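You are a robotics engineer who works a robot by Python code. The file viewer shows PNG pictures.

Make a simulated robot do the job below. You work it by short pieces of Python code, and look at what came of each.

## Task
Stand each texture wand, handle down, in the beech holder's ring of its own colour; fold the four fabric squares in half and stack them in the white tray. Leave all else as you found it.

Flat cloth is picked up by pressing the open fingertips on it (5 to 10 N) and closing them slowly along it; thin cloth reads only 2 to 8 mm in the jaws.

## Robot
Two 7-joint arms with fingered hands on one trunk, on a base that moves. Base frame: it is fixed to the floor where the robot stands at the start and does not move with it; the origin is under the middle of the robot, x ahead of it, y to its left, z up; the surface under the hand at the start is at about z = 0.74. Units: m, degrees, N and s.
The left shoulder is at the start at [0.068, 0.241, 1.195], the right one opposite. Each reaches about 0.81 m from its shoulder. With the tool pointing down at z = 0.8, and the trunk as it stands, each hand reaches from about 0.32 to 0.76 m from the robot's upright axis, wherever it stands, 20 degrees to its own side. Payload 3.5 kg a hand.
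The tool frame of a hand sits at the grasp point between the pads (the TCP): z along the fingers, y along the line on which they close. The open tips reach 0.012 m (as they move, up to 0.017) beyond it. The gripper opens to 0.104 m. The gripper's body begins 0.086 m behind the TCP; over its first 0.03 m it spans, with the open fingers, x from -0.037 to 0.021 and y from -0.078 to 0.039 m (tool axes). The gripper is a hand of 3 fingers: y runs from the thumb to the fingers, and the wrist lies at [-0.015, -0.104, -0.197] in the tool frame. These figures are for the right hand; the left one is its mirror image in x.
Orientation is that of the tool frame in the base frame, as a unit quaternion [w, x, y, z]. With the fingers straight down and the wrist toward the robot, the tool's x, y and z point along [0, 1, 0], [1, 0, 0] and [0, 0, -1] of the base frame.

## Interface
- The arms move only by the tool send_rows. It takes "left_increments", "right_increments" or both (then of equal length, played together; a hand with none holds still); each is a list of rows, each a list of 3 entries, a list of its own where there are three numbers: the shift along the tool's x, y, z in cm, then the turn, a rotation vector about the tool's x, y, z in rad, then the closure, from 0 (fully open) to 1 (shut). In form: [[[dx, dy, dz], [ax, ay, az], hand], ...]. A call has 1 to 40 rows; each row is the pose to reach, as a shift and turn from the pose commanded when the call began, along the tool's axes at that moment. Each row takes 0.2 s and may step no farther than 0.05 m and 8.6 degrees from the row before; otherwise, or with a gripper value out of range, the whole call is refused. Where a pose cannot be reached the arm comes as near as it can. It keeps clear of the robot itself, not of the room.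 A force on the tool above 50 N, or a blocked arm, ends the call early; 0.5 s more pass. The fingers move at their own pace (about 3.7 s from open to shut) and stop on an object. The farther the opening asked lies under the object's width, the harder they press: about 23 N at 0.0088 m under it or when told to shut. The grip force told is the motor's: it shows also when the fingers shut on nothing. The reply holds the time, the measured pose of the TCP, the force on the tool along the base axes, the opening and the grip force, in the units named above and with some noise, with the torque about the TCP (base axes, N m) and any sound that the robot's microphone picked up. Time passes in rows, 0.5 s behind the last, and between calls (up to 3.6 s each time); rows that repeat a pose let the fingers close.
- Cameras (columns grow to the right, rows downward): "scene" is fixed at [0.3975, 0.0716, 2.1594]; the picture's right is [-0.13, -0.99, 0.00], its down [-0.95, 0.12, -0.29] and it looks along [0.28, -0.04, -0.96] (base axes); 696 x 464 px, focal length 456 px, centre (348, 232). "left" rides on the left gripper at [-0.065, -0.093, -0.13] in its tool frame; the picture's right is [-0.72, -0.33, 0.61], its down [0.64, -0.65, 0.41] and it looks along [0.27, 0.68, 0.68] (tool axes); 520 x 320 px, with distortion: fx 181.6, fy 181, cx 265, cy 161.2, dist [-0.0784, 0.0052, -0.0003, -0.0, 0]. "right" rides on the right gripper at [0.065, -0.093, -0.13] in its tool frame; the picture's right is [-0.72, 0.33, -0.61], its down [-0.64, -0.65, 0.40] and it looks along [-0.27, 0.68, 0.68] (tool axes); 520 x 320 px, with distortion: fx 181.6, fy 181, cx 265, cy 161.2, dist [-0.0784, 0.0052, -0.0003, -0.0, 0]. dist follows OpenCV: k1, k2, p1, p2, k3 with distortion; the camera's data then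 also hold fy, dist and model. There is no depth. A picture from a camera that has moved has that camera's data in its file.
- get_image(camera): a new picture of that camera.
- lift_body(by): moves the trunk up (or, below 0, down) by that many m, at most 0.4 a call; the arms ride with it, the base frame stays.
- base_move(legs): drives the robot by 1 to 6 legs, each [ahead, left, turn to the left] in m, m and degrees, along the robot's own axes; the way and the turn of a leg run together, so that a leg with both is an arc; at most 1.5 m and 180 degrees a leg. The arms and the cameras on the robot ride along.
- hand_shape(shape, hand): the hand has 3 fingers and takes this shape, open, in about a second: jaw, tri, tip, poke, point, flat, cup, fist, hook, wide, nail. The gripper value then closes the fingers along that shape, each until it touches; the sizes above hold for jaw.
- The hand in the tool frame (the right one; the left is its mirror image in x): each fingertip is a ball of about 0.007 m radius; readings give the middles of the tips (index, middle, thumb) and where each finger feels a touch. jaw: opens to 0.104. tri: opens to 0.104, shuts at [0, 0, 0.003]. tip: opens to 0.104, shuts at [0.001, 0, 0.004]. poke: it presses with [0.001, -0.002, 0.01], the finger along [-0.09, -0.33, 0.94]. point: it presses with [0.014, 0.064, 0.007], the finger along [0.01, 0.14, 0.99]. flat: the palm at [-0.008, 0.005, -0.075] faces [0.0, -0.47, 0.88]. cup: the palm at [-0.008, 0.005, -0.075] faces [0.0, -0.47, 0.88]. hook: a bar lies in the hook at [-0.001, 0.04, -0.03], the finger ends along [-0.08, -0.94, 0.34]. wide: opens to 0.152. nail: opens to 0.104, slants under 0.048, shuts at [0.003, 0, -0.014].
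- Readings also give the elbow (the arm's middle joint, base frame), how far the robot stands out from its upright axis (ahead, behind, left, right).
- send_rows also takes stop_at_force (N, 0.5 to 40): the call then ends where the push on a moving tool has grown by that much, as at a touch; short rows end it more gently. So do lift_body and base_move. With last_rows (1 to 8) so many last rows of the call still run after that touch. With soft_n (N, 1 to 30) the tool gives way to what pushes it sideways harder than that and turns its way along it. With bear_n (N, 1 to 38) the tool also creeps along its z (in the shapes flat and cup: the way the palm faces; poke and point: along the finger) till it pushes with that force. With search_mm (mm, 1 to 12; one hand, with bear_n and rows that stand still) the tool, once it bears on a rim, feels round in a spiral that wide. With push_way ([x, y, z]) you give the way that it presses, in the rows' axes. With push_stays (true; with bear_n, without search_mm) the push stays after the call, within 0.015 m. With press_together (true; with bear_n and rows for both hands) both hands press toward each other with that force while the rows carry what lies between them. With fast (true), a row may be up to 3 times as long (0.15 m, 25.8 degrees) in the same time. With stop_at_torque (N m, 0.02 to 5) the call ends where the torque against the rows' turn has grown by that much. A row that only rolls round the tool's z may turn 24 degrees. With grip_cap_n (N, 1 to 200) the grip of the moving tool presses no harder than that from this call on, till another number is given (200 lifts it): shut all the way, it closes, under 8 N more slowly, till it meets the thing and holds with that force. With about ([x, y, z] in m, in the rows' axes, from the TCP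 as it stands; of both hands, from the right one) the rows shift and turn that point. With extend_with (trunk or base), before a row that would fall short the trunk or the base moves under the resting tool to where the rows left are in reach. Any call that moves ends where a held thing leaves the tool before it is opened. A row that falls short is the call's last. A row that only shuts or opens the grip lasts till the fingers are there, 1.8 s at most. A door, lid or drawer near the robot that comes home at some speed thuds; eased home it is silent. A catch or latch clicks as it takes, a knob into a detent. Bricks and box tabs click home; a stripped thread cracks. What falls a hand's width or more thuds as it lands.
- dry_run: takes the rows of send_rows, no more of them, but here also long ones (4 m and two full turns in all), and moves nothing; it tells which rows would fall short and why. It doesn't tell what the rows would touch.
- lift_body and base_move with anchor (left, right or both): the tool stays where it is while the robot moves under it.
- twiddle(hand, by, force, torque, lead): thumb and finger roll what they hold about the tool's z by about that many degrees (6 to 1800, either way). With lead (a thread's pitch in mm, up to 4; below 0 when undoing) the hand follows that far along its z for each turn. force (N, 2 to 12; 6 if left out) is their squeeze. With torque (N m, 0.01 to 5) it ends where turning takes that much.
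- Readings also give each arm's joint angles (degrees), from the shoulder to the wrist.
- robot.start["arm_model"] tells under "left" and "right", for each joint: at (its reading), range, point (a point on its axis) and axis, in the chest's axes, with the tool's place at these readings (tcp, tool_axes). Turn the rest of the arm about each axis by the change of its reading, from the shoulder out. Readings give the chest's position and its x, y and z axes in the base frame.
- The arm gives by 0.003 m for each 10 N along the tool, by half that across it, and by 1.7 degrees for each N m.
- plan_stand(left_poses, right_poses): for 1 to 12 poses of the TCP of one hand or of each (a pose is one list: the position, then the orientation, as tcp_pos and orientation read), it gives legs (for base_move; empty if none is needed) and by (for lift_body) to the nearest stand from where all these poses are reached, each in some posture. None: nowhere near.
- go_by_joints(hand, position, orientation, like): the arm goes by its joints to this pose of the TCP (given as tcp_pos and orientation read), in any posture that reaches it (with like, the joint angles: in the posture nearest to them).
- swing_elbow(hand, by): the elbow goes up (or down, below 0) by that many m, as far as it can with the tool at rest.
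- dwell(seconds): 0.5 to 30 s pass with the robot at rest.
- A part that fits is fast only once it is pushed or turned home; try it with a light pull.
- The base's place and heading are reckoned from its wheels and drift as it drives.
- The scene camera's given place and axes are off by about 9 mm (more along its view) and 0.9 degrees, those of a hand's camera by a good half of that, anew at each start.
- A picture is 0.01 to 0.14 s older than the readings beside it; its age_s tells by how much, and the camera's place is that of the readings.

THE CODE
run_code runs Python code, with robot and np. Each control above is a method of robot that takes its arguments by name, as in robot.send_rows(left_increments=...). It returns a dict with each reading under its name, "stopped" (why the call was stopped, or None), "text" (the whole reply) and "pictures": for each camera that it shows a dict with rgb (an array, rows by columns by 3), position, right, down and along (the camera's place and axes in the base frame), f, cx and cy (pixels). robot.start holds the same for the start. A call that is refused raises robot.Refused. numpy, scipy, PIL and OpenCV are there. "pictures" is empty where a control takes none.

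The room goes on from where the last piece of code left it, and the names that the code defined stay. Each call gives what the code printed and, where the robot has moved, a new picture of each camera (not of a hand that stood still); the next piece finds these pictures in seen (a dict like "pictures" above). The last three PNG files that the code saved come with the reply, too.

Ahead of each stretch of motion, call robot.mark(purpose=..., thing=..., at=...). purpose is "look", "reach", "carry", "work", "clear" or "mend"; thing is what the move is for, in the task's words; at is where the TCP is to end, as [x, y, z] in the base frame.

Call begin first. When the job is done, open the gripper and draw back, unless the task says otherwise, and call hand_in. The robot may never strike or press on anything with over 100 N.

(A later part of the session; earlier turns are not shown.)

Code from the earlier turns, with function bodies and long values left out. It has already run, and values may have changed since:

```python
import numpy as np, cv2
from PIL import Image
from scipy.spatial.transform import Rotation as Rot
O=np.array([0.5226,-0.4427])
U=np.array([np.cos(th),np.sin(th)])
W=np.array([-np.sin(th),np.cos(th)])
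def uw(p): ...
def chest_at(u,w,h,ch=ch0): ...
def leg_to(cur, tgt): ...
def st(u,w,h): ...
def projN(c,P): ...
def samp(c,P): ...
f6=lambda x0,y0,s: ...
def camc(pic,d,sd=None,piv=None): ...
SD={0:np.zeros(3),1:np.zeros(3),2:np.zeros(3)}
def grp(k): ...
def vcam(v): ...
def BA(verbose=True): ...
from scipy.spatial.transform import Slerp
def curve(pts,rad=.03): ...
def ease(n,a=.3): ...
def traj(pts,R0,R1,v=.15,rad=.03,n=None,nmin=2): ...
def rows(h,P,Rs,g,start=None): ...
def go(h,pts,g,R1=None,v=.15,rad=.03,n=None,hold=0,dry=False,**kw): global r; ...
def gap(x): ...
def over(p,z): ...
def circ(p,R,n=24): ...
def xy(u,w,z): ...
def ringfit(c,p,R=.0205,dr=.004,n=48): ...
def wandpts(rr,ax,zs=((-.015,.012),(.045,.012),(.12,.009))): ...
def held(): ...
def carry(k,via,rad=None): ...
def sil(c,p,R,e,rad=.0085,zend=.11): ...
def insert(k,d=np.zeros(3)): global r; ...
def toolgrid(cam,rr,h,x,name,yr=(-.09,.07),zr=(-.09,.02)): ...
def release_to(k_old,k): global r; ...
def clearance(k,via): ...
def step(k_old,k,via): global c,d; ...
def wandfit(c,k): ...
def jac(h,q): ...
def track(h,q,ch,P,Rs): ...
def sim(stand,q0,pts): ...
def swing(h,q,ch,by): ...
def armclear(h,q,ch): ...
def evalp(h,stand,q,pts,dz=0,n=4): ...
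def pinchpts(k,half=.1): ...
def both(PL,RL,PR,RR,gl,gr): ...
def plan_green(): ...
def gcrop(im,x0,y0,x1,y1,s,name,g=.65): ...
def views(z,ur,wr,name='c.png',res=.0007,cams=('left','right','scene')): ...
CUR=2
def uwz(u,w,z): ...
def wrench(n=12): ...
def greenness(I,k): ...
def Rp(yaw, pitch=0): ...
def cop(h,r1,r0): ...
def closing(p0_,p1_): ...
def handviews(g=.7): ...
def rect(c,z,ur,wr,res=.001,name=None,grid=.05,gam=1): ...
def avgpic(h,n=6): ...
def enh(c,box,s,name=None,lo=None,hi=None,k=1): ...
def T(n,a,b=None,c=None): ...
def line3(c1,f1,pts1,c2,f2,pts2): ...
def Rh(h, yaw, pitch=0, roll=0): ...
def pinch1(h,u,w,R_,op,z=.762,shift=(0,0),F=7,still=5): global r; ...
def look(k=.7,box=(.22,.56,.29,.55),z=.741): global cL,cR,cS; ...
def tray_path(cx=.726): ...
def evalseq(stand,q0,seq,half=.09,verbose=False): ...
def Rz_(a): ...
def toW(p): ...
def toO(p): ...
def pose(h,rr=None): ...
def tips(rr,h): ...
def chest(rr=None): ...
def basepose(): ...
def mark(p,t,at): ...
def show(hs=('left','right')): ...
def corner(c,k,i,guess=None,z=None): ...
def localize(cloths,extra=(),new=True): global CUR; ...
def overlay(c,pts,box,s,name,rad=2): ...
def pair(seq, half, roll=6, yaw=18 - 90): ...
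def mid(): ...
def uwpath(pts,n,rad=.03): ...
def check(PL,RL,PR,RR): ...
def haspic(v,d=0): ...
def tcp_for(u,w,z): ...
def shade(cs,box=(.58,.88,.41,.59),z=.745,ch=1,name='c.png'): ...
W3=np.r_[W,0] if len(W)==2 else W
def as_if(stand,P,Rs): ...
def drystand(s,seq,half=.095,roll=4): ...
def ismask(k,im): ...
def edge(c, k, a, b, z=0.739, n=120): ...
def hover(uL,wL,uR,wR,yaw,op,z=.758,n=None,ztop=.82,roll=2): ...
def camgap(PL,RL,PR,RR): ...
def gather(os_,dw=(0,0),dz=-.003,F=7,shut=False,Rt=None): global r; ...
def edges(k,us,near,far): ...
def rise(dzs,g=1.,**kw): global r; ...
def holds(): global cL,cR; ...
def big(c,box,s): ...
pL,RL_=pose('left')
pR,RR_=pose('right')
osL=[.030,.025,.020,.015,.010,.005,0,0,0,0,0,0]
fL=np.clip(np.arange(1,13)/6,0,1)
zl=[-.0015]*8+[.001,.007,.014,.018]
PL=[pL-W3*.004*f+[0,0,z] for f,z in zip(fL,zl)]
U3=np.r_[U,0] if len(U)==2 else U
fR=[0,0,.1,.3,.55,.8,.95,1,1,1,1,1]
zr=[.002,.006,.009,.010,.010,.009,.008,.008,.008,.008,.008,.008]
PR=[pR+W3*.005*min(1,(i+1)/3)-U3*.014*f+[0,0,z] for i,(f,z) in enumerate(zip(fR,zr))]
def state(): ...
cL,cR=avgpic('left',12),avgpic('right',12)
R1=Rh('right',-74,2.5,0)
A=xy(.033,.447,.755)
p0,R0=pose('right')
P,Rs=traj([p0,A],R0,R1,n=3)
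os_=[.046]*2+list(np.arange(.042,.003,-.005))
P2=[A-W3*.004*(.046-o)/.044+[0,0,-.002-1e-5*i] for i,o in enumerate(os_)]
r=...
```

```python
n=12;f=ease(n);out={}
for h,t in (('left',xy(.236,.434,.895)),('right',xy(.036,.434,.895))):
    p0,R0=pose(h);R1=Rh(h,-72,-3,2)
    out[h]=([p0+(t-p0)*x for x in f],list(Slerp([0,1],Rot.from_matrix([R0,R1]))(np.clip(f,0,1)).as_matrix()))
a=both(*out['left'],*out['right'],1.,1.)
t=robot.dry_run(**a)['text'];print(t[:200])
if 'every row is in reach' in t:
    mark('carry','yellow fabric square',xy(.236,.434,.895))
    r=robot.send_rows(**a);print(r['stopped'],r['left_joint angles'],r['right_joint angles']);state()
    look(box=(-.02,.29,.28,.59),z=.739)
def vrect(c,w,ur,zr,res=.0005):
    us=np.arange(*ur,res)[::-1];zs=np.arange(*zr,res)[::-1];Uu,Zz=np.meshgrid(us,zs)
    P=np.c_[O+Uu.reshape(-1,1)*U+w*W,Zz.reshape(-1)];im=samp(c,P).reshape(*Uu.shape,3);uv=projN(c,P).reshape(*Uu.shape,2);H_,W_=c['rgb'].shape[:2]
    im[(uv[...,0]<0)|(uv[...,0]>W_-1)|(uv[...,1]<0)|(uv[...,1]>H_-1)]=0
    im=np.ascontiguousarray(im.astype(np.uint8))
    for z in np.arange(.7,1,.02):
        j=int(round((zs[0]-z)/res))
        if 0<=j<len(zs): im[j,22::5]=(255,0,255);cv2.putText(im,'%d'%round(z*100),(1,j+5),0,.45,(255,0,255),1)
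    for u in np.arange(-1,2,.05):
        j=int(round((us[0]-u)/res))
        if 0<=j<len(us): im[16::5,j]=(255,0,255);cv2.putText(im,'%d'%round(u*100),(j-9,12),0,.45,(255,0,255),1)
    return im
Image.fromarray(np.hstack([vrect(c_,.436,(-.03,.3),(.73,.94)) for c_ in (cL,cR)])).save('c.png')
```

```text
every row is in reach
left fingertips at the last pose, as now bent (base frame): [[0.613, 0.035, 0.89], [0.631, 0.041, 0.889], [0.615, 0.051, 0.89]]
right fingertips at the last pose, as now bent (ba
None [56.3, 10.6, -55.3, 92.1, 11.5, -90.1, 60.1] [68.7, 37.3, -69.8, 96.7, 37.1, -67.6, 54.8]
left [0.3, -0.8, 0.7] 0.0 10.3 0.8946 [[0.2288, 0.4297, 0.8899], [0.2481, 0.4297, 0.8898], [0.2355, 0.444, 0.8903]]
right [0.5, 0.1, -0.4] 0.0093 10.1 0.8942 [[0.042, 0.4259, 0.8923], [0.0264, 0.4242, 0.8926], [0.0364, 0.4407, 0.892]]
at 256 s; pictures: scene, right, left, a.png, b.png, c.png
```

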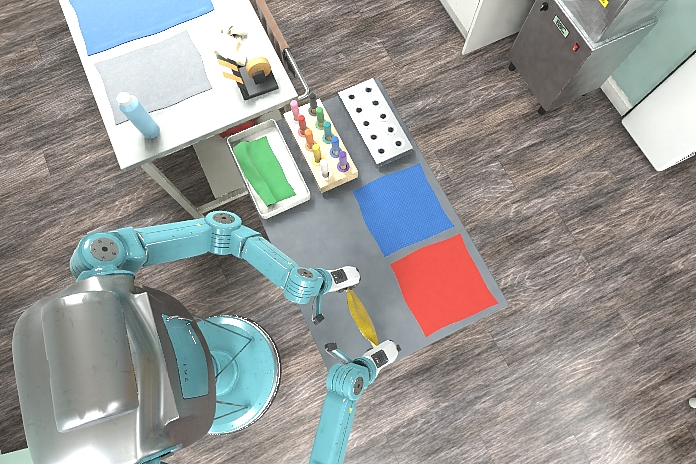

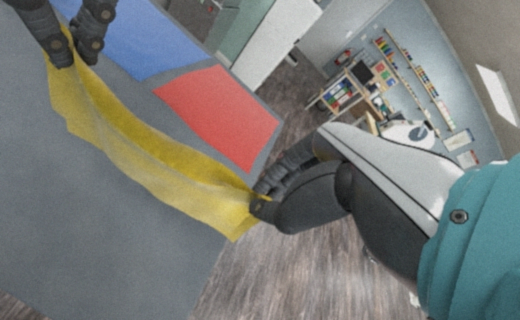

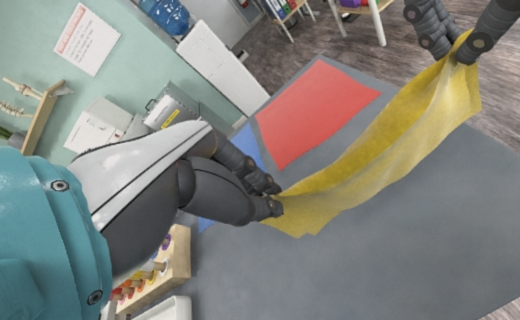

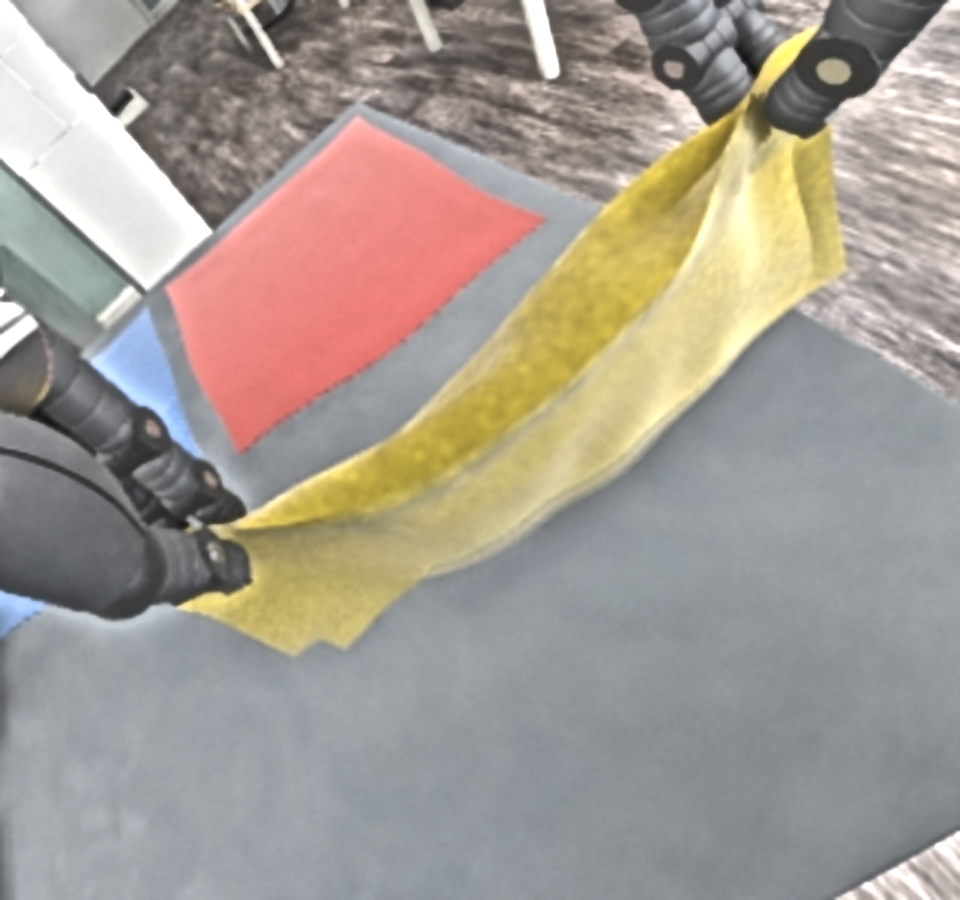

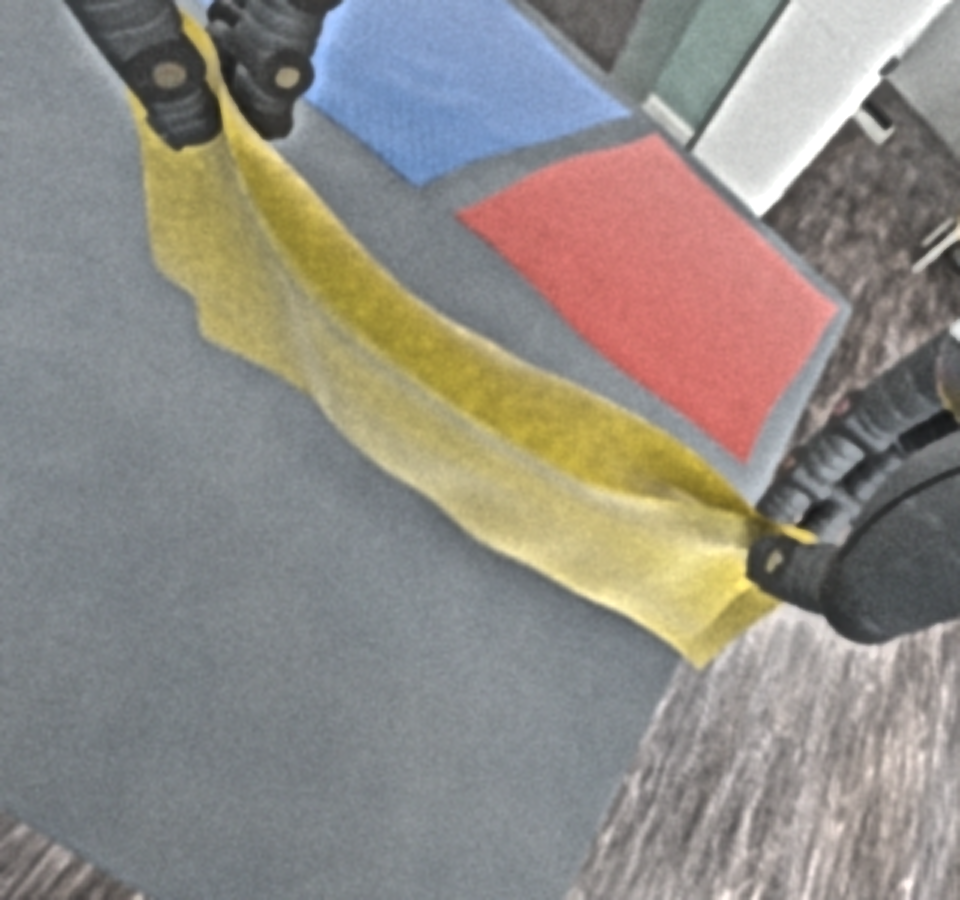

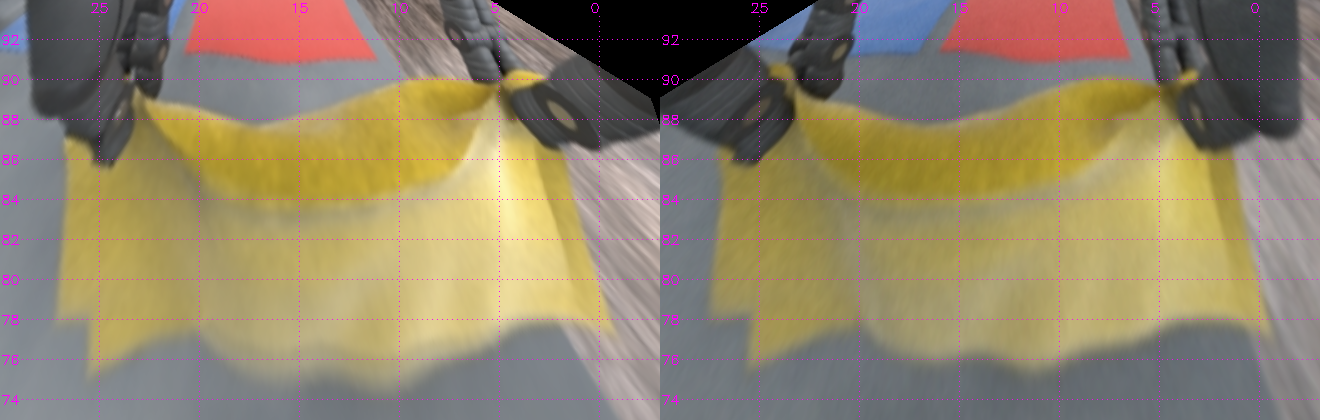

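```python
T('Lnear',(293,655),(157,268));T('Lfar',(346,649),(203,336));T('R1',(846,270),(703,668));T('R2',(813,282),(690,652))
cL,cR=avgpic('left',10),avgpic('right',10)
enh(cL,(400,20,500,150),8,'a.png',k=1);enh(cR,(170,150,290,255),9,'b.png',k=1)
enh(avgpic('scene',8),(325,265,405,365),9,'c.png',k=.6)
```

```text
Lnear [0.266 0.44 ] 0.792 [[0.0, 0.0], [0.0, -0.0]]
Lfar [0.253 0.438] 0.759 [[-0.3, -0.4], [-0.5, 0.4]]
R1 [-0.005  0.436] 0.777 [[-0.4, -0.3], [-0.2, 0.3]]
R2 [0.002 0.43 ] 0.771 [[0.1, 0.1], [0.1, -0.1]]
at 256 s; pictures: a.png, b.png, c.png
```

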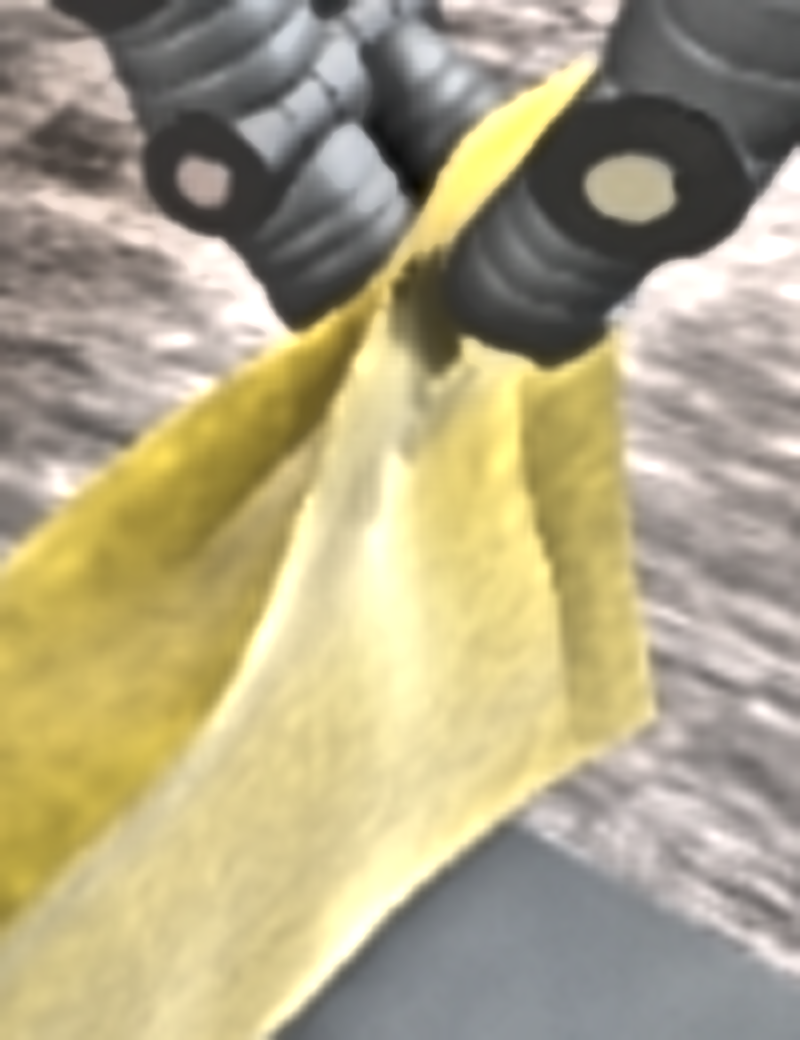

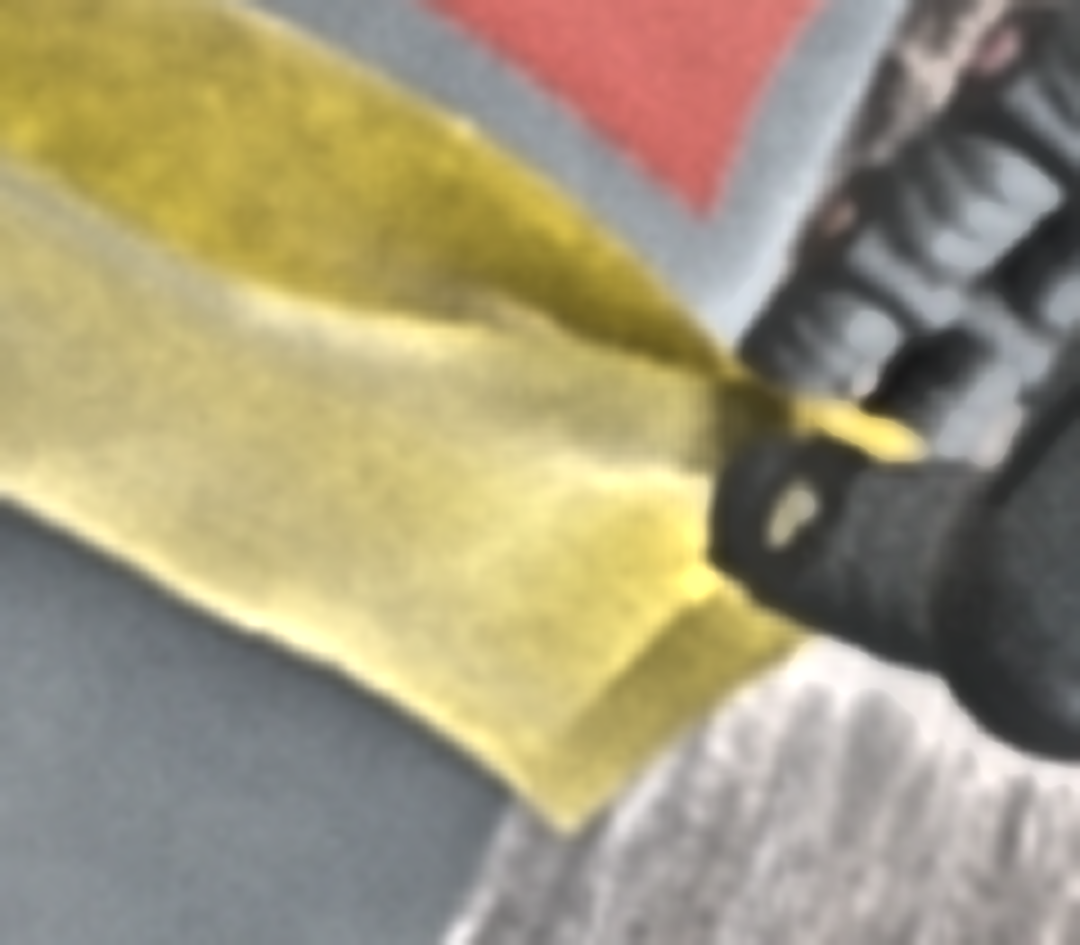

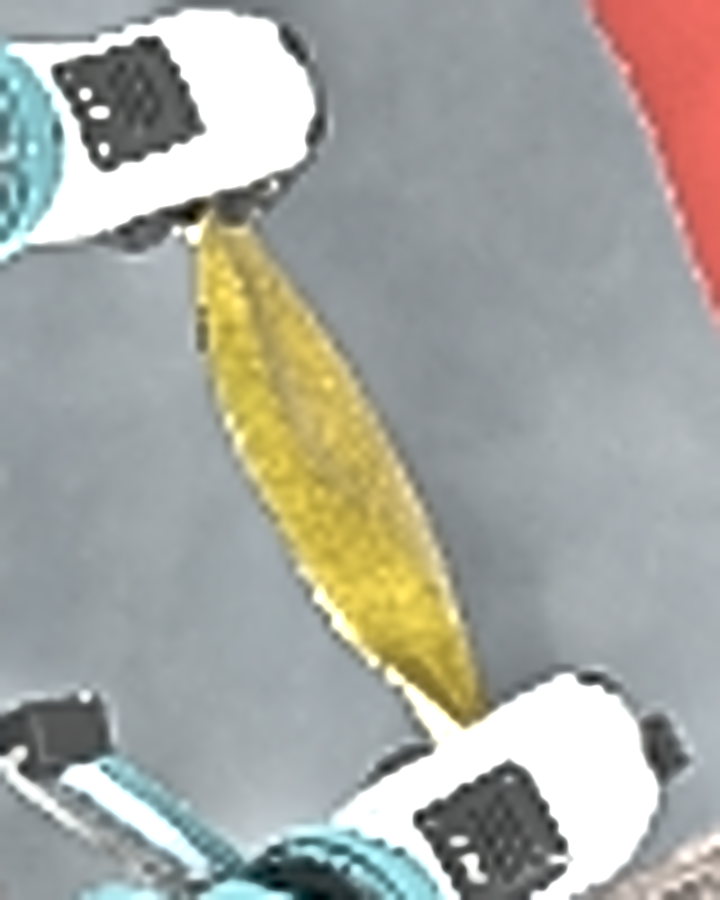

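```python
LAY=[(.561,.90,-2),(.556,.887,-1),(.550,.875,0),(.543,.864,1),(.533,.853,2),(.520,.841,3.5),(.506,.827,5),(.492,.812,6.5),(.478,.797,8),(.466,.784,9),(.458,.776,10),(.455,.773,10)]
for TS2 in [(.41,1.0,-67),(.415,.985,-67),(.42,.97,-68)]:
    seq=[(.733,.565,.925,-3)]+[(.733,)+x for x in LAY]+[(.733,.445,.81,8),(.733,.47,.84,0)]
    print(TS2,drystand(TS2,seq,half=.1,roll=2))
    pp=pair(seq,.1,2);ch=chest_at(*st(*TS2))
    PL,RL=as_if(st(*TS2),pp[0][:1],pp[1][:1]);P,Rs=traj([pose('left')[0],PL[0]],pose('left')[1],RL[0],n=10)
    q=track('left',r['left_joint angles'],chest(),P,Rs)[-1][0]
    oL=track('left',q,ch,pp[0],pp[1]);print(np.round(q),[round(armclear('left',x[0],ch),3) for x in oL],np.round(oL[11][0]))
    PR,RR=as_if(st(*TS2),pp[2][:1],pp[3][:1]);P,Rs=traj([pose('right')[0],PR[0]],pose('right')[1],RR[0],n=10)
    o_=track('right',r['right_joint angles'],chest(),P,Rs)[-1];print(np.round(o_[0]),o_[2])
```

```text
(0.41, 1.0, -67) ['every row is in reach']
[ 53.  44. -42. 102.  51. -69.  18.] [np.float64(0.14), np.float64(0.109), np.float64(0.122), np.float64(0.127), np.float64(0.14), np.float64(0.147), np.float64(0.158), np.float64(0.169), np.float64(0.174), np.float64(0.177), np.float64(0.178), np.float64(0.179), np.float64(0.179), np.float64(0.187), np.float64(0.185)] [  98.   13. -143.  130.   17.  -55.  111.]
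[  74.    1.  -80.   96.   27. -112.  102.] 3.8101578530953016e-06
(0.415, 0.985, -67) ['every row is in reach']
[ 51.  46. -42. 106.  51. -69.  20.] [np.float64(0.138), np.float64(0.093), np.float64(0.11), np.float64(0.128), np.float64(0.134), np.float64(0.142), np.float64(0.161), np.float64(0.168), np.float64(0.173), np.float64(0.176), np.float64(0.177), np.float64(0.178), np.float64(0.178), np.float64(0.185), np.float64(0.184)] [  96.   13. -142.  132.   15.  -59.  110.]
[  78.    2.  -86.   99.   33. -111.  109.] 1.3056535521789509e-06
(0.42, 0.97, -68) ['every row is in reach']
[ 48.  50. -40. 111.  51. -69.  23.] [np.float64(0.136), np.float64(0.088), np.float64(0.099), np.float64(0.11), np.float64(0.131), np.float64(0.142), np.float64(0.159), np.float64(0.168), np.float64(0.174), np.float64(0.176), np.float64(0.178), np.float64(0.179), np.float64(0.179), np.float64(0.185), np.float64(0.183)] [  93.   15. -142.  135.   14.  -64.  110.]
[  80.    1.  -88.  100.   36. -112.  113.] 1.2452616609468122e-06
at 256 s; pictures: scene
```

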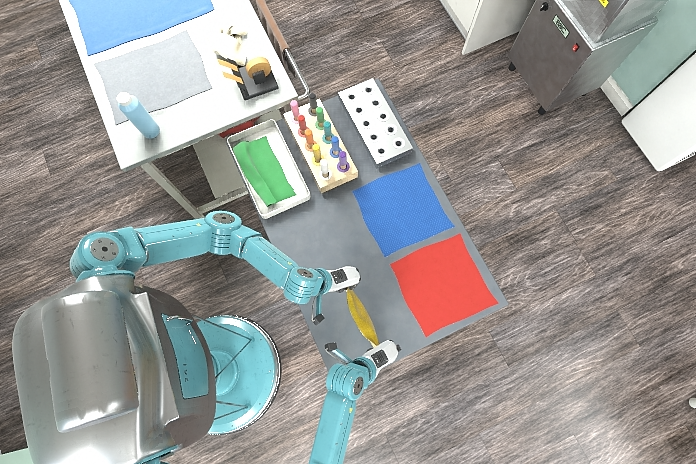

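```python
for TS2 in [(.41,1.01,-67),(.41,1.0,-67),(.40,1.0,-65),(.415,.985,-67)]:
    pp=pair(seq,.1,2);ch=chest_at(*TS2)
    PL,RL=as_if(st(*TS2),pp[0][:1],pp[1][:1]);P,Rs=traj([pose('left')[0],PL[0]],pose('left')[1],RL[0],n=10)
    q=track('left',r['left_joint angles'],chest(),P,Rs)[-1][0]
    oL=track('left',q,ch,pp[0],pp[1]);print(TS2,np.round(q),[float(round(armclear('left',x[0],ch),3)) for x in oL],np.round(oL[12][0]),max(x[2] for x in oL))
    print(drystand(TS2,seq,half=.1,roll=2))
```

```text
(0.41, 1.01, -67) [ 54.  42. -43. 100.  51. -69.  17.] [0.092, 0.086, 0.083, 0.081, 0.081, 0.081, 0.081, 0.085, 0.094, 0.111, 0.138, 0.154, 0.156, 0.181, 0.182] [ 69.   4. -36.  21.  44. -53. -19.] 0.056555827818390025
['left hand would fall short: row 12, 13 (row 12: the arm is stretched; short by 0.005 m and 0.0 degrees; another posture of the arm reaches the last pose; with extend_with the robot looks for a place from which the rows are in reach)']
(0.41, 1.0, -67) [ 53.  44. -42. 102.  51. -69.  18.] [0.091, 0.084, 0.081, 0.079, 0.078, 0.078, 0.077, 0.079, 0.087, 0.101, 0.121, 0.149, 0.172, 0.179, 0.173] [ 73.   2. -48.  11.  58. -48. -23.] 0.06158313757299645
['every row is in reach']
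(0.4, 1.0, -65) [ 55.  41. -43.  98.  52. -68.  15.] [0.097, 0.091, 0.088, 0.086, 0.086, 0.087, 0.088, 0.092, 0.101, 0.119, 0.149, 0.155, 0.159, 0.175, 0.173] [ 67.   3. -28.  25.  37. -55. -20.] 0.050980266573068145
['left hand would fall short: row 12, 13, 14 (row 12: the arm is stretched; short by 0.008 m and 1.0 degrees; another posture of the arm reaches the last pose; with extend_with the robot looks for a place from which the rows are in reach)']
(0.415, 0.985, -67) [ 51.  46. -42. 106.  51. -69.  20.] [0.086, 0.079, 0.076, 0.074, 0.073, 0.07, 0.067, 0.069, 0.075, 0.085, 0.098, 0.113, 0.119, 0.109, 0.073] [ 65.  12. -51.  36.  53. -54.  -8.] 0.00011294131138178023
['every row is in reach']
at 256 s; pictures: scene
```

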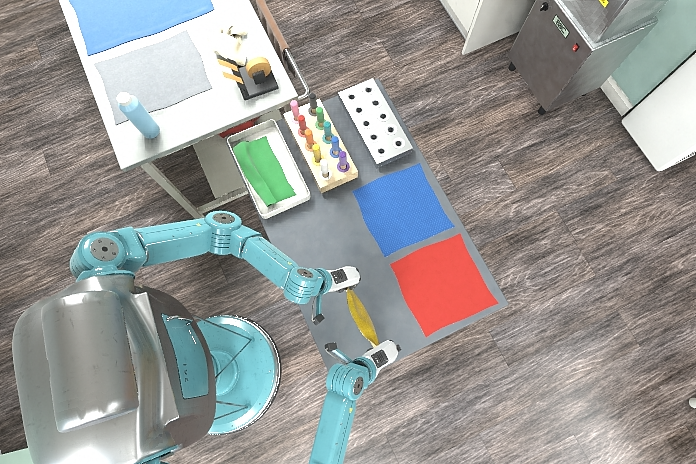

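```python
TS2=(.415,.98,-67)
def carry_to(TL,RL1,TR,RR1,n):
    (a,Ra),(b,Rb)=pose('left'),pose('right');f=ease(n)
    m0,m1=(a+b)/2,(TL+TR)/2;d0,d1=(a-b)/2,(TL-TR)/2;PL=[];PR=[]
    for x in f:
        d=d0+(d1-d0)*x;d*=(np.linalg.norm(d0)*(1-x)+np.linalg.norm(d1)*x)/np.linalg.norm(d);m=m0+(m1-m0)*x
        m[2]=m0[2]+(m1[2]-m0[2])*min(1,1.5*x);PL.append(m+d);PR.append(m-d)
    f=np.clip(f,0,1)
    return PL,list(Slerp([0,1],Rot.from_matrix([Ra,RL1]))(f).as_matrix()),PR,list(Slerp([0,1],Rot.from_matrix([Rb,RR1]))(f).as_matrix())
pp=pair([(.733,.565,.925,-3)],.1,2)
PL,RL=as_if(st(*TS2),pp[0],pp[1]);PR,RR=as_if(st(*TS2),pp[2],pp[3])
cp=carry_to(PL[0],RL[0],PR[0],RR[0],11);print(uw(PL[0]),uw(PR[0]),camgap(*cp))
a=both(*cp,1.,1.);t=robot.dry_run(**a)['text'];print(t[:100])
if 'every row is in reach' in t:
    mark('carry','yellow fabric square',xy(.833,.455,.773))
    r=robot.send_rows(**a);print(r['stopped'],r['left_joint angles'],r['right_joint angles']);state()
    print(armclear('left',np.array(r['left_joint angles']),chest_at(*TS2)))
```

```text
[0.4151 0.4437] [0.2399 0.5401] 0.078
every row is in reach
left fingertips at the last pose, as now bent (base frame): [[0.777, 0.106, 0.
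None [50.0, 46.7, -41.0, 107.4, 51.0, -68.7, 20.7] [75.1, 1.5, -83.2, 99.9, 28.8, -113.7, 107.3]
left [0.6, -0.5, 0.9] 0.0 9.7 0.9244 [[0.4057, 0.4435, 0.9197], [0.4225, 0.4342, 0.9195], [0.4184, 0.4528, 0.9201]]
right [0.7, 0.2, -0.2] 0.0093 10.0 0.9249 [[0.2406, 0.5312, 0.9231], [0.2261, 0.5372, 0.9233], [0.2431, 0.5473, 0.9229]]
0.08606170046996307
at 259 s; pictures: scene, right, left
```

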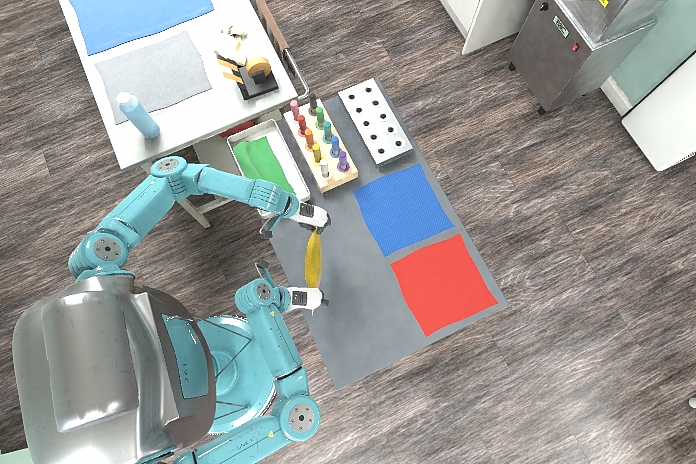

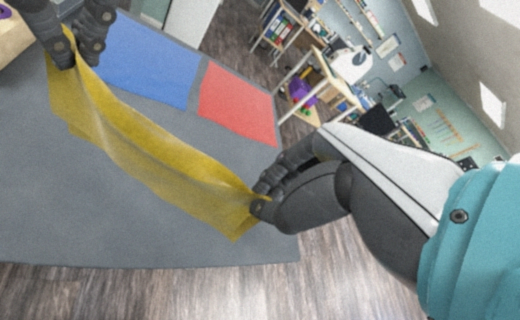

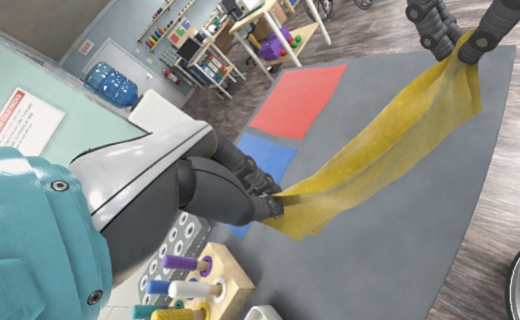

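```python
b=basepose();c0=np.r_[uw(np.array(b[:2])),b[2]-18]
print([float(round(armclear('left',np.array(r['left_joint angles']),chest_at(*(c0+(np.array(TS2)-c0)*x))),3)) for x in np.linspace(0,1.1,12)])
r=robot.base_move(legs=[leg_to(basepose(),st(*TS2))])
print(r['stopped'],r['robot x, y, heading']);state()
cc_=localize(['red','blue'])
print(mid(),uw(np.array(basepose()[:2])),basepose()[2]-18)
look(box=(.55,.9,.36,.62),z=.776)
```

```text
[0.253, 0.221, 0.191, 0.164, 0.139, 0.118, 0.102, 0.091, 0.087, 0.086, 0.086, 0.078]
None [0.6139, 0.6101, -48.8]
left [0.8, 0.0, 0.6] 0.0 9.6 0.9242 [[0.8183, 0.5494, 0.9195], [0.8376, 0.5491, 0.9193], [0.8252, 0.5636, 0.9199]]
right [0.9, 0.4, 0.1] 0.0092 9.8 0.9246 [[0.6316, 0.5497, 0.9228], [0.616, 0.5481, 0.923], [0.6271, 0.5654, 0.9222]]
drift [-10.6   0.3] -0.97 [('l', 'blue0', [0.0, -0.0])]
(array([0.7198, 0.5569, 0.9244]), np.float64(0.10022407395431503)) [0.4092 0.9758] -67.76630773698437
at 263 s; pictures: scene, right, left, a.png, b.png, c.png
```

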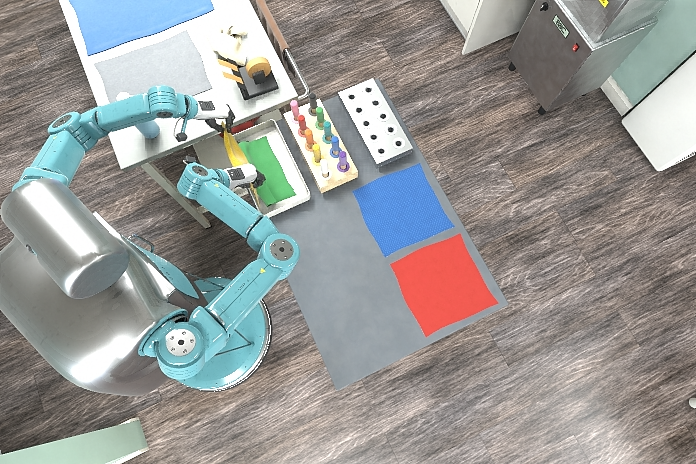

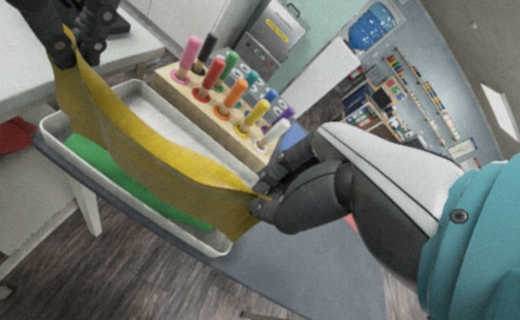

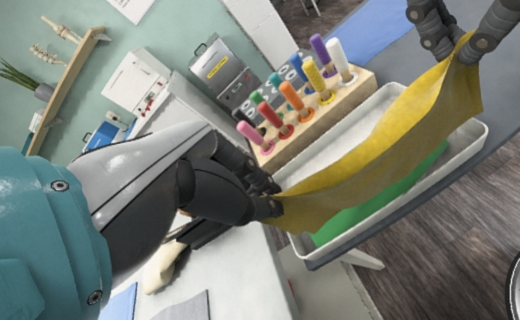

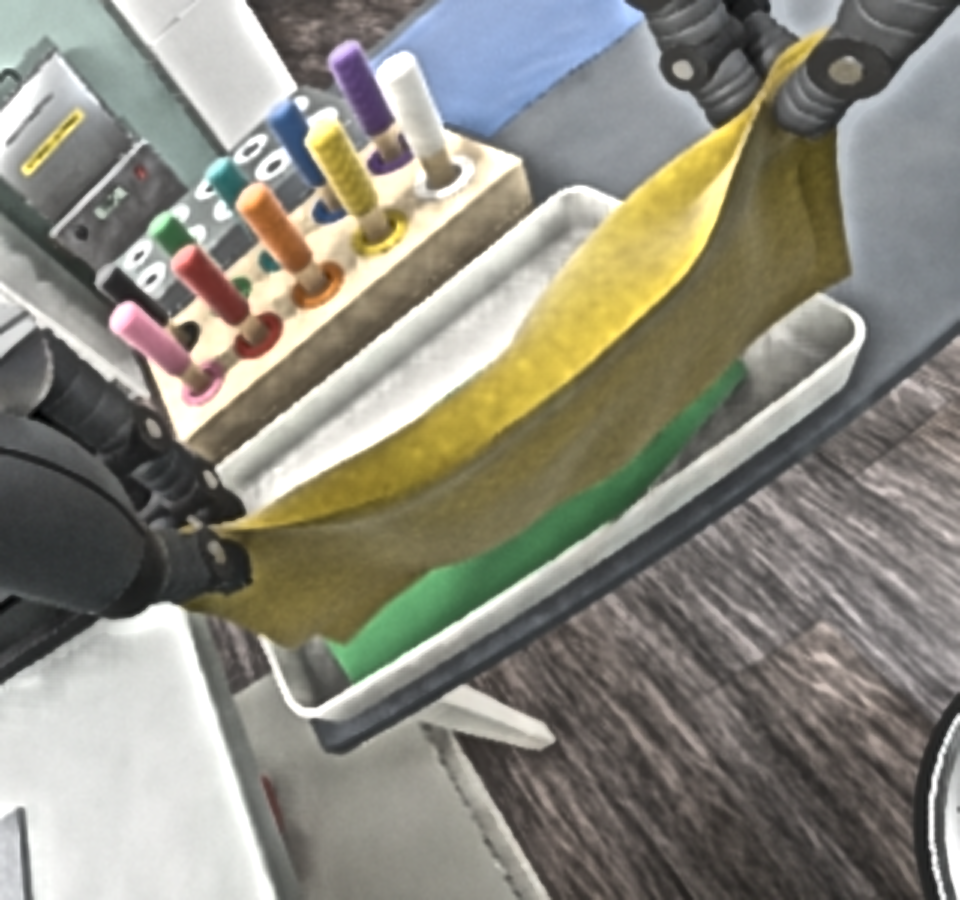

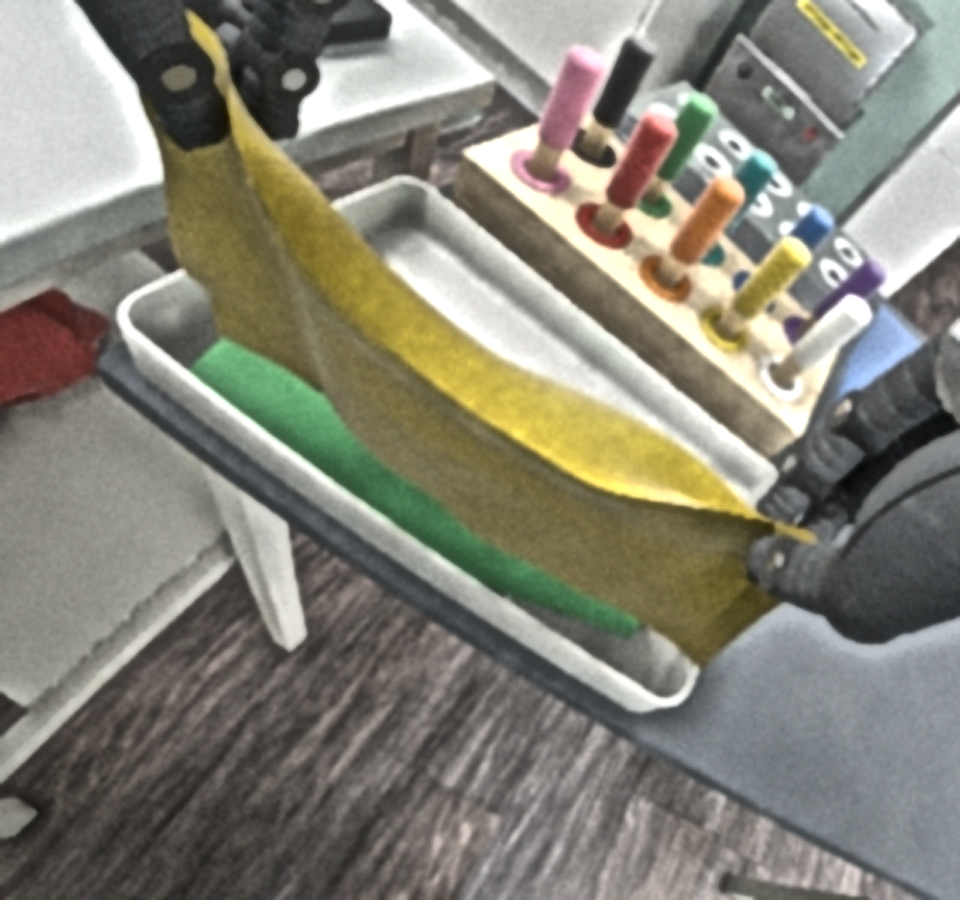

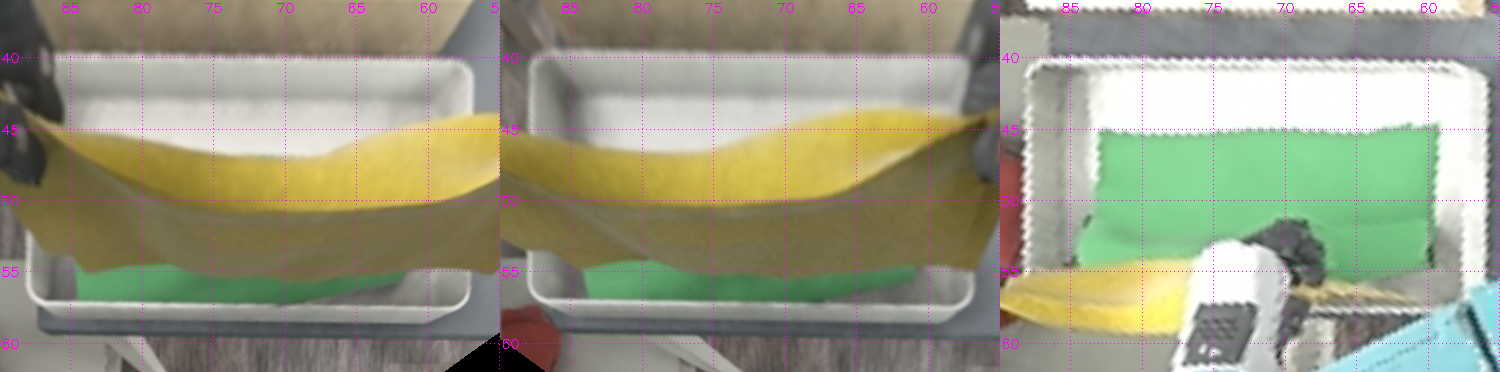

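```python
SD[CUR][:2]+=U[:2]*.002+W[:2]*.004;print(mid())
seq=[(.726,.562,.921,-3),(.731,.562,.912,-2.5)]+[(.733,)+x for x in LAY]
pp=pair(seq,.1,2);print(check(*pp),robot.dry_run(**both(*pp,1.,1.))['text'][:80])
pp1=pair(seq[:8],.1,2)
r=robot.send_rows(**both(*pp1,1.,1.));print(r['stopped'],mid());state()
look(box=(.55,.9,.38,.62),z=.76)
```

```text
(array([0.7218, 0.5609, 0.9244]), np.float64(0.10022407395431508))
0.064 every row is in reach
left fingertips at the last pose, as now bent (base frame)
None (array([0.7332, 0.5202, 0.841 ]), np.float64(0.09968342389785773))
left [0.3, -0.3, 0.3] 0.0 9.9 0.8412 [[0.8248, 0.5168, 0.836], [0.8441, 0.5167, 0.8359], [0.8315, 0.5309, 0.8381]]
right [0.3, 0.8, 0.3] 0.0092 10.3 0.8409 [[0.6392, 0.5118, 0.8381], [0.6235, 0.5101, 0.8381], [0.6345, 0.5274, 0.8394]]
at 265 s; pictures: scene, right, left, a.png, b.png, c.png
```

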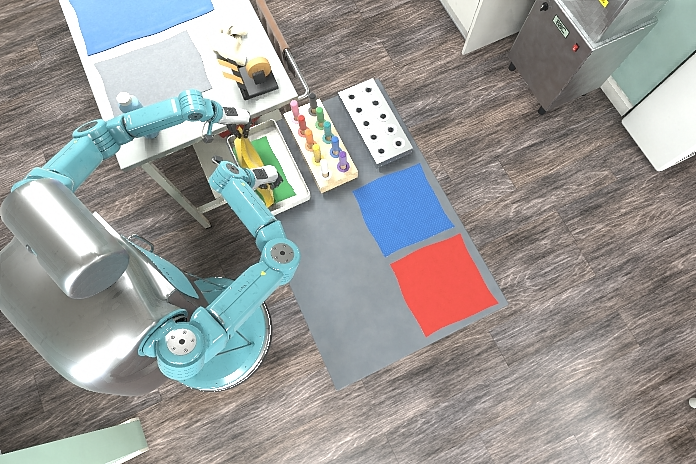

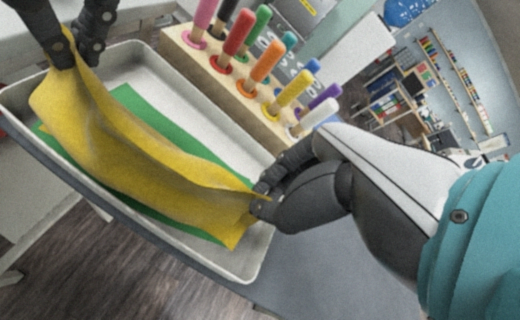

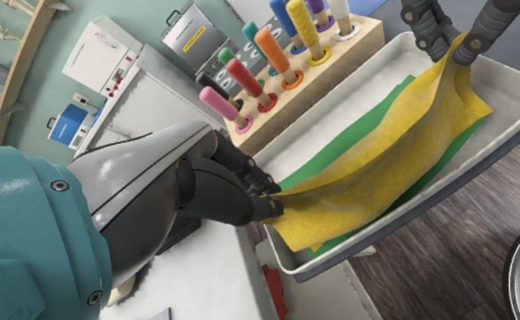

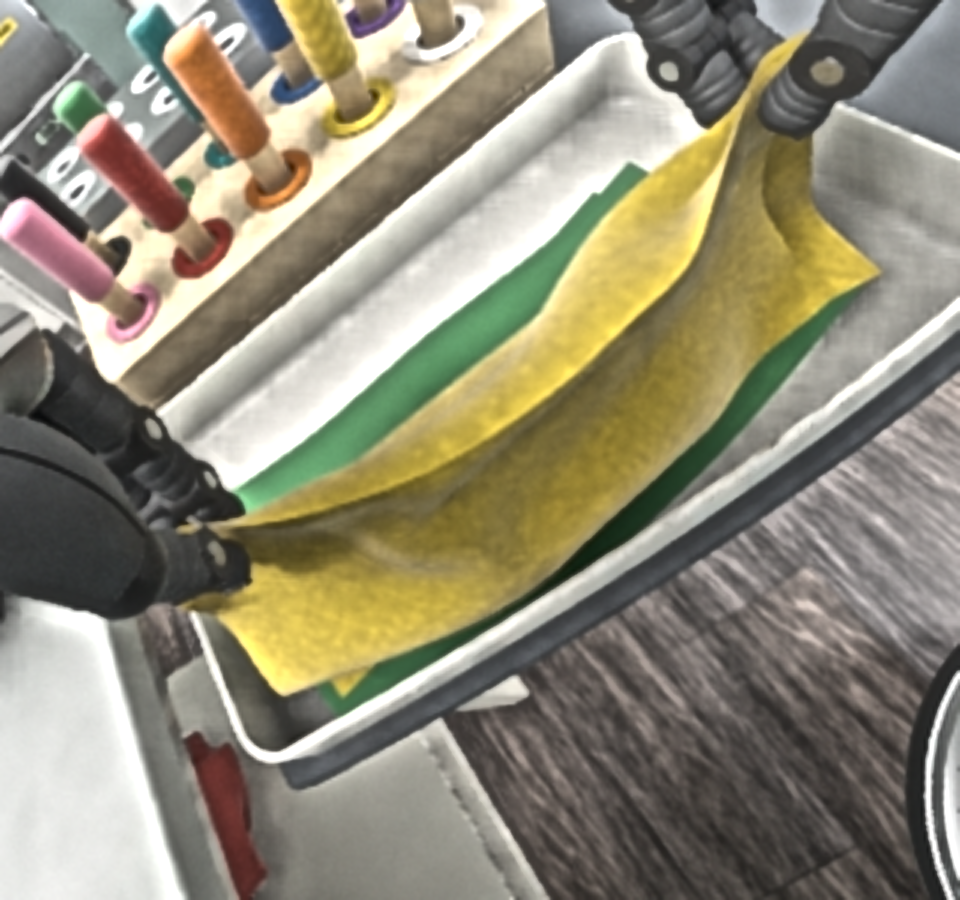

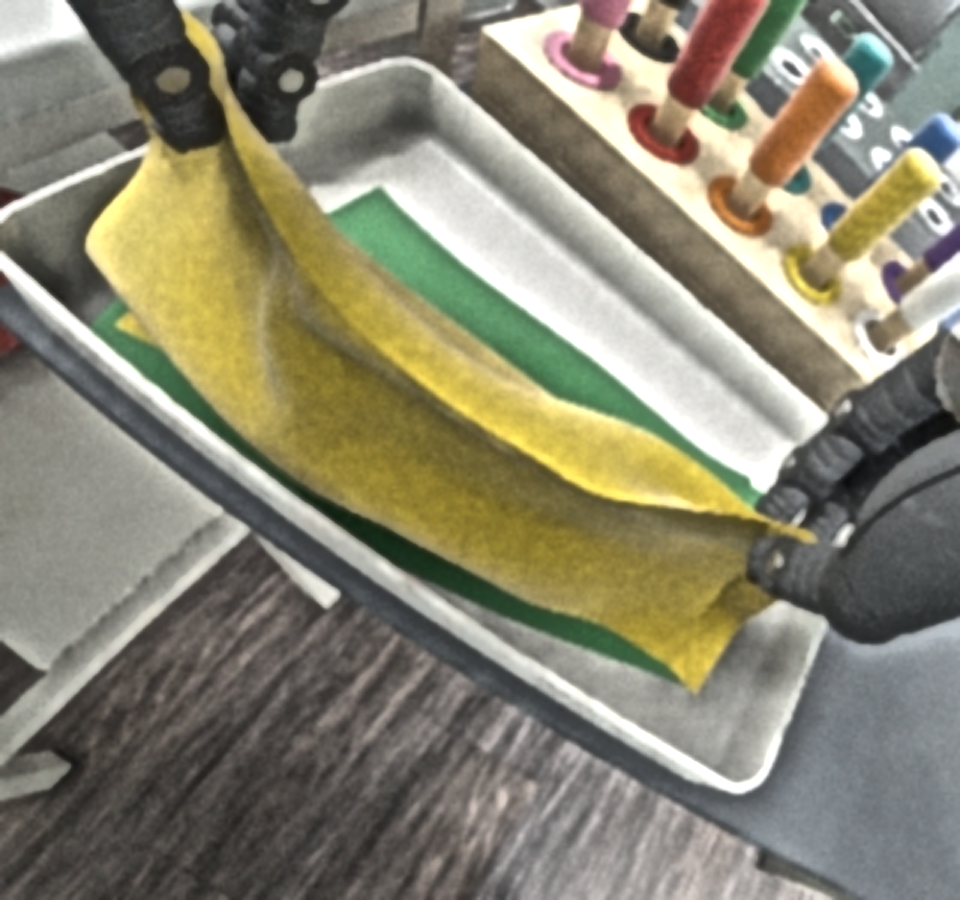

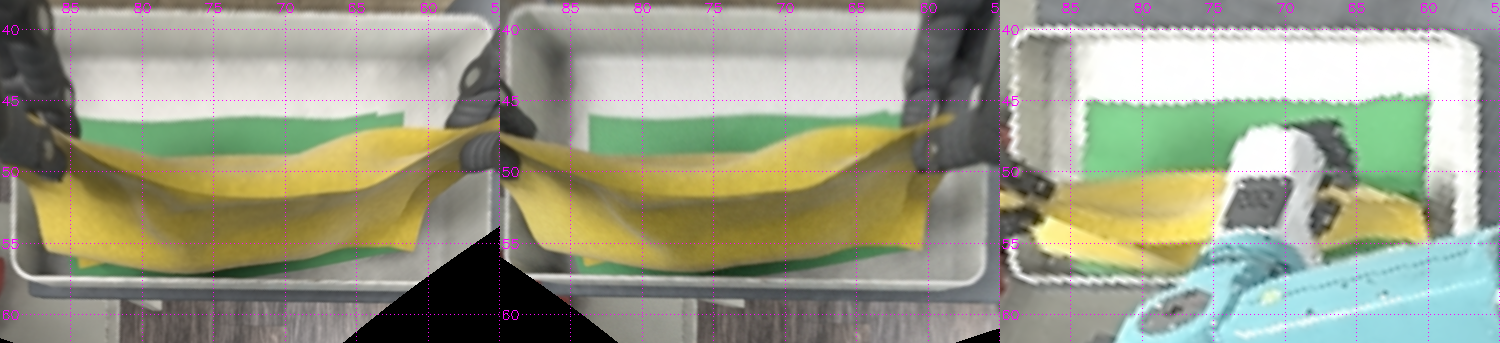

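```python
pp2=pair(seq[8:],.1,2)
r=robot.send_rows(**both(*pp2,1.,1.));print(r['stopped'],mid(),r['left_joint angles']);state()
look(box=(.55,.9,.38,.62),z=.76)
```

```text
None (array([0.7328, 0.455 , 0.7732]), np.float64(0.09986480861644915)) [63.4, 14.7, -49.7, 41.3, 51.7, -55.8, -6.4]
left [0.5, -0.1, 0.1] 0.0 9.8 0.7734 [[0.8246, 0.4511, 0.7678], [0.8439, 0.4508, 0.7677], [0.8314, 0.4648, 0.7714]]
right [0.1, 0.4, 0.4] 0.0092 10.1 0.7731 [[0.6387, 0.4482, 0.7694], [0.6231, 0.4462, 0.7692], [0.6338, 0.4634, 0.7724]]
at 268 s; pictures: scene, right, left, a.png, b.png, c.png
```

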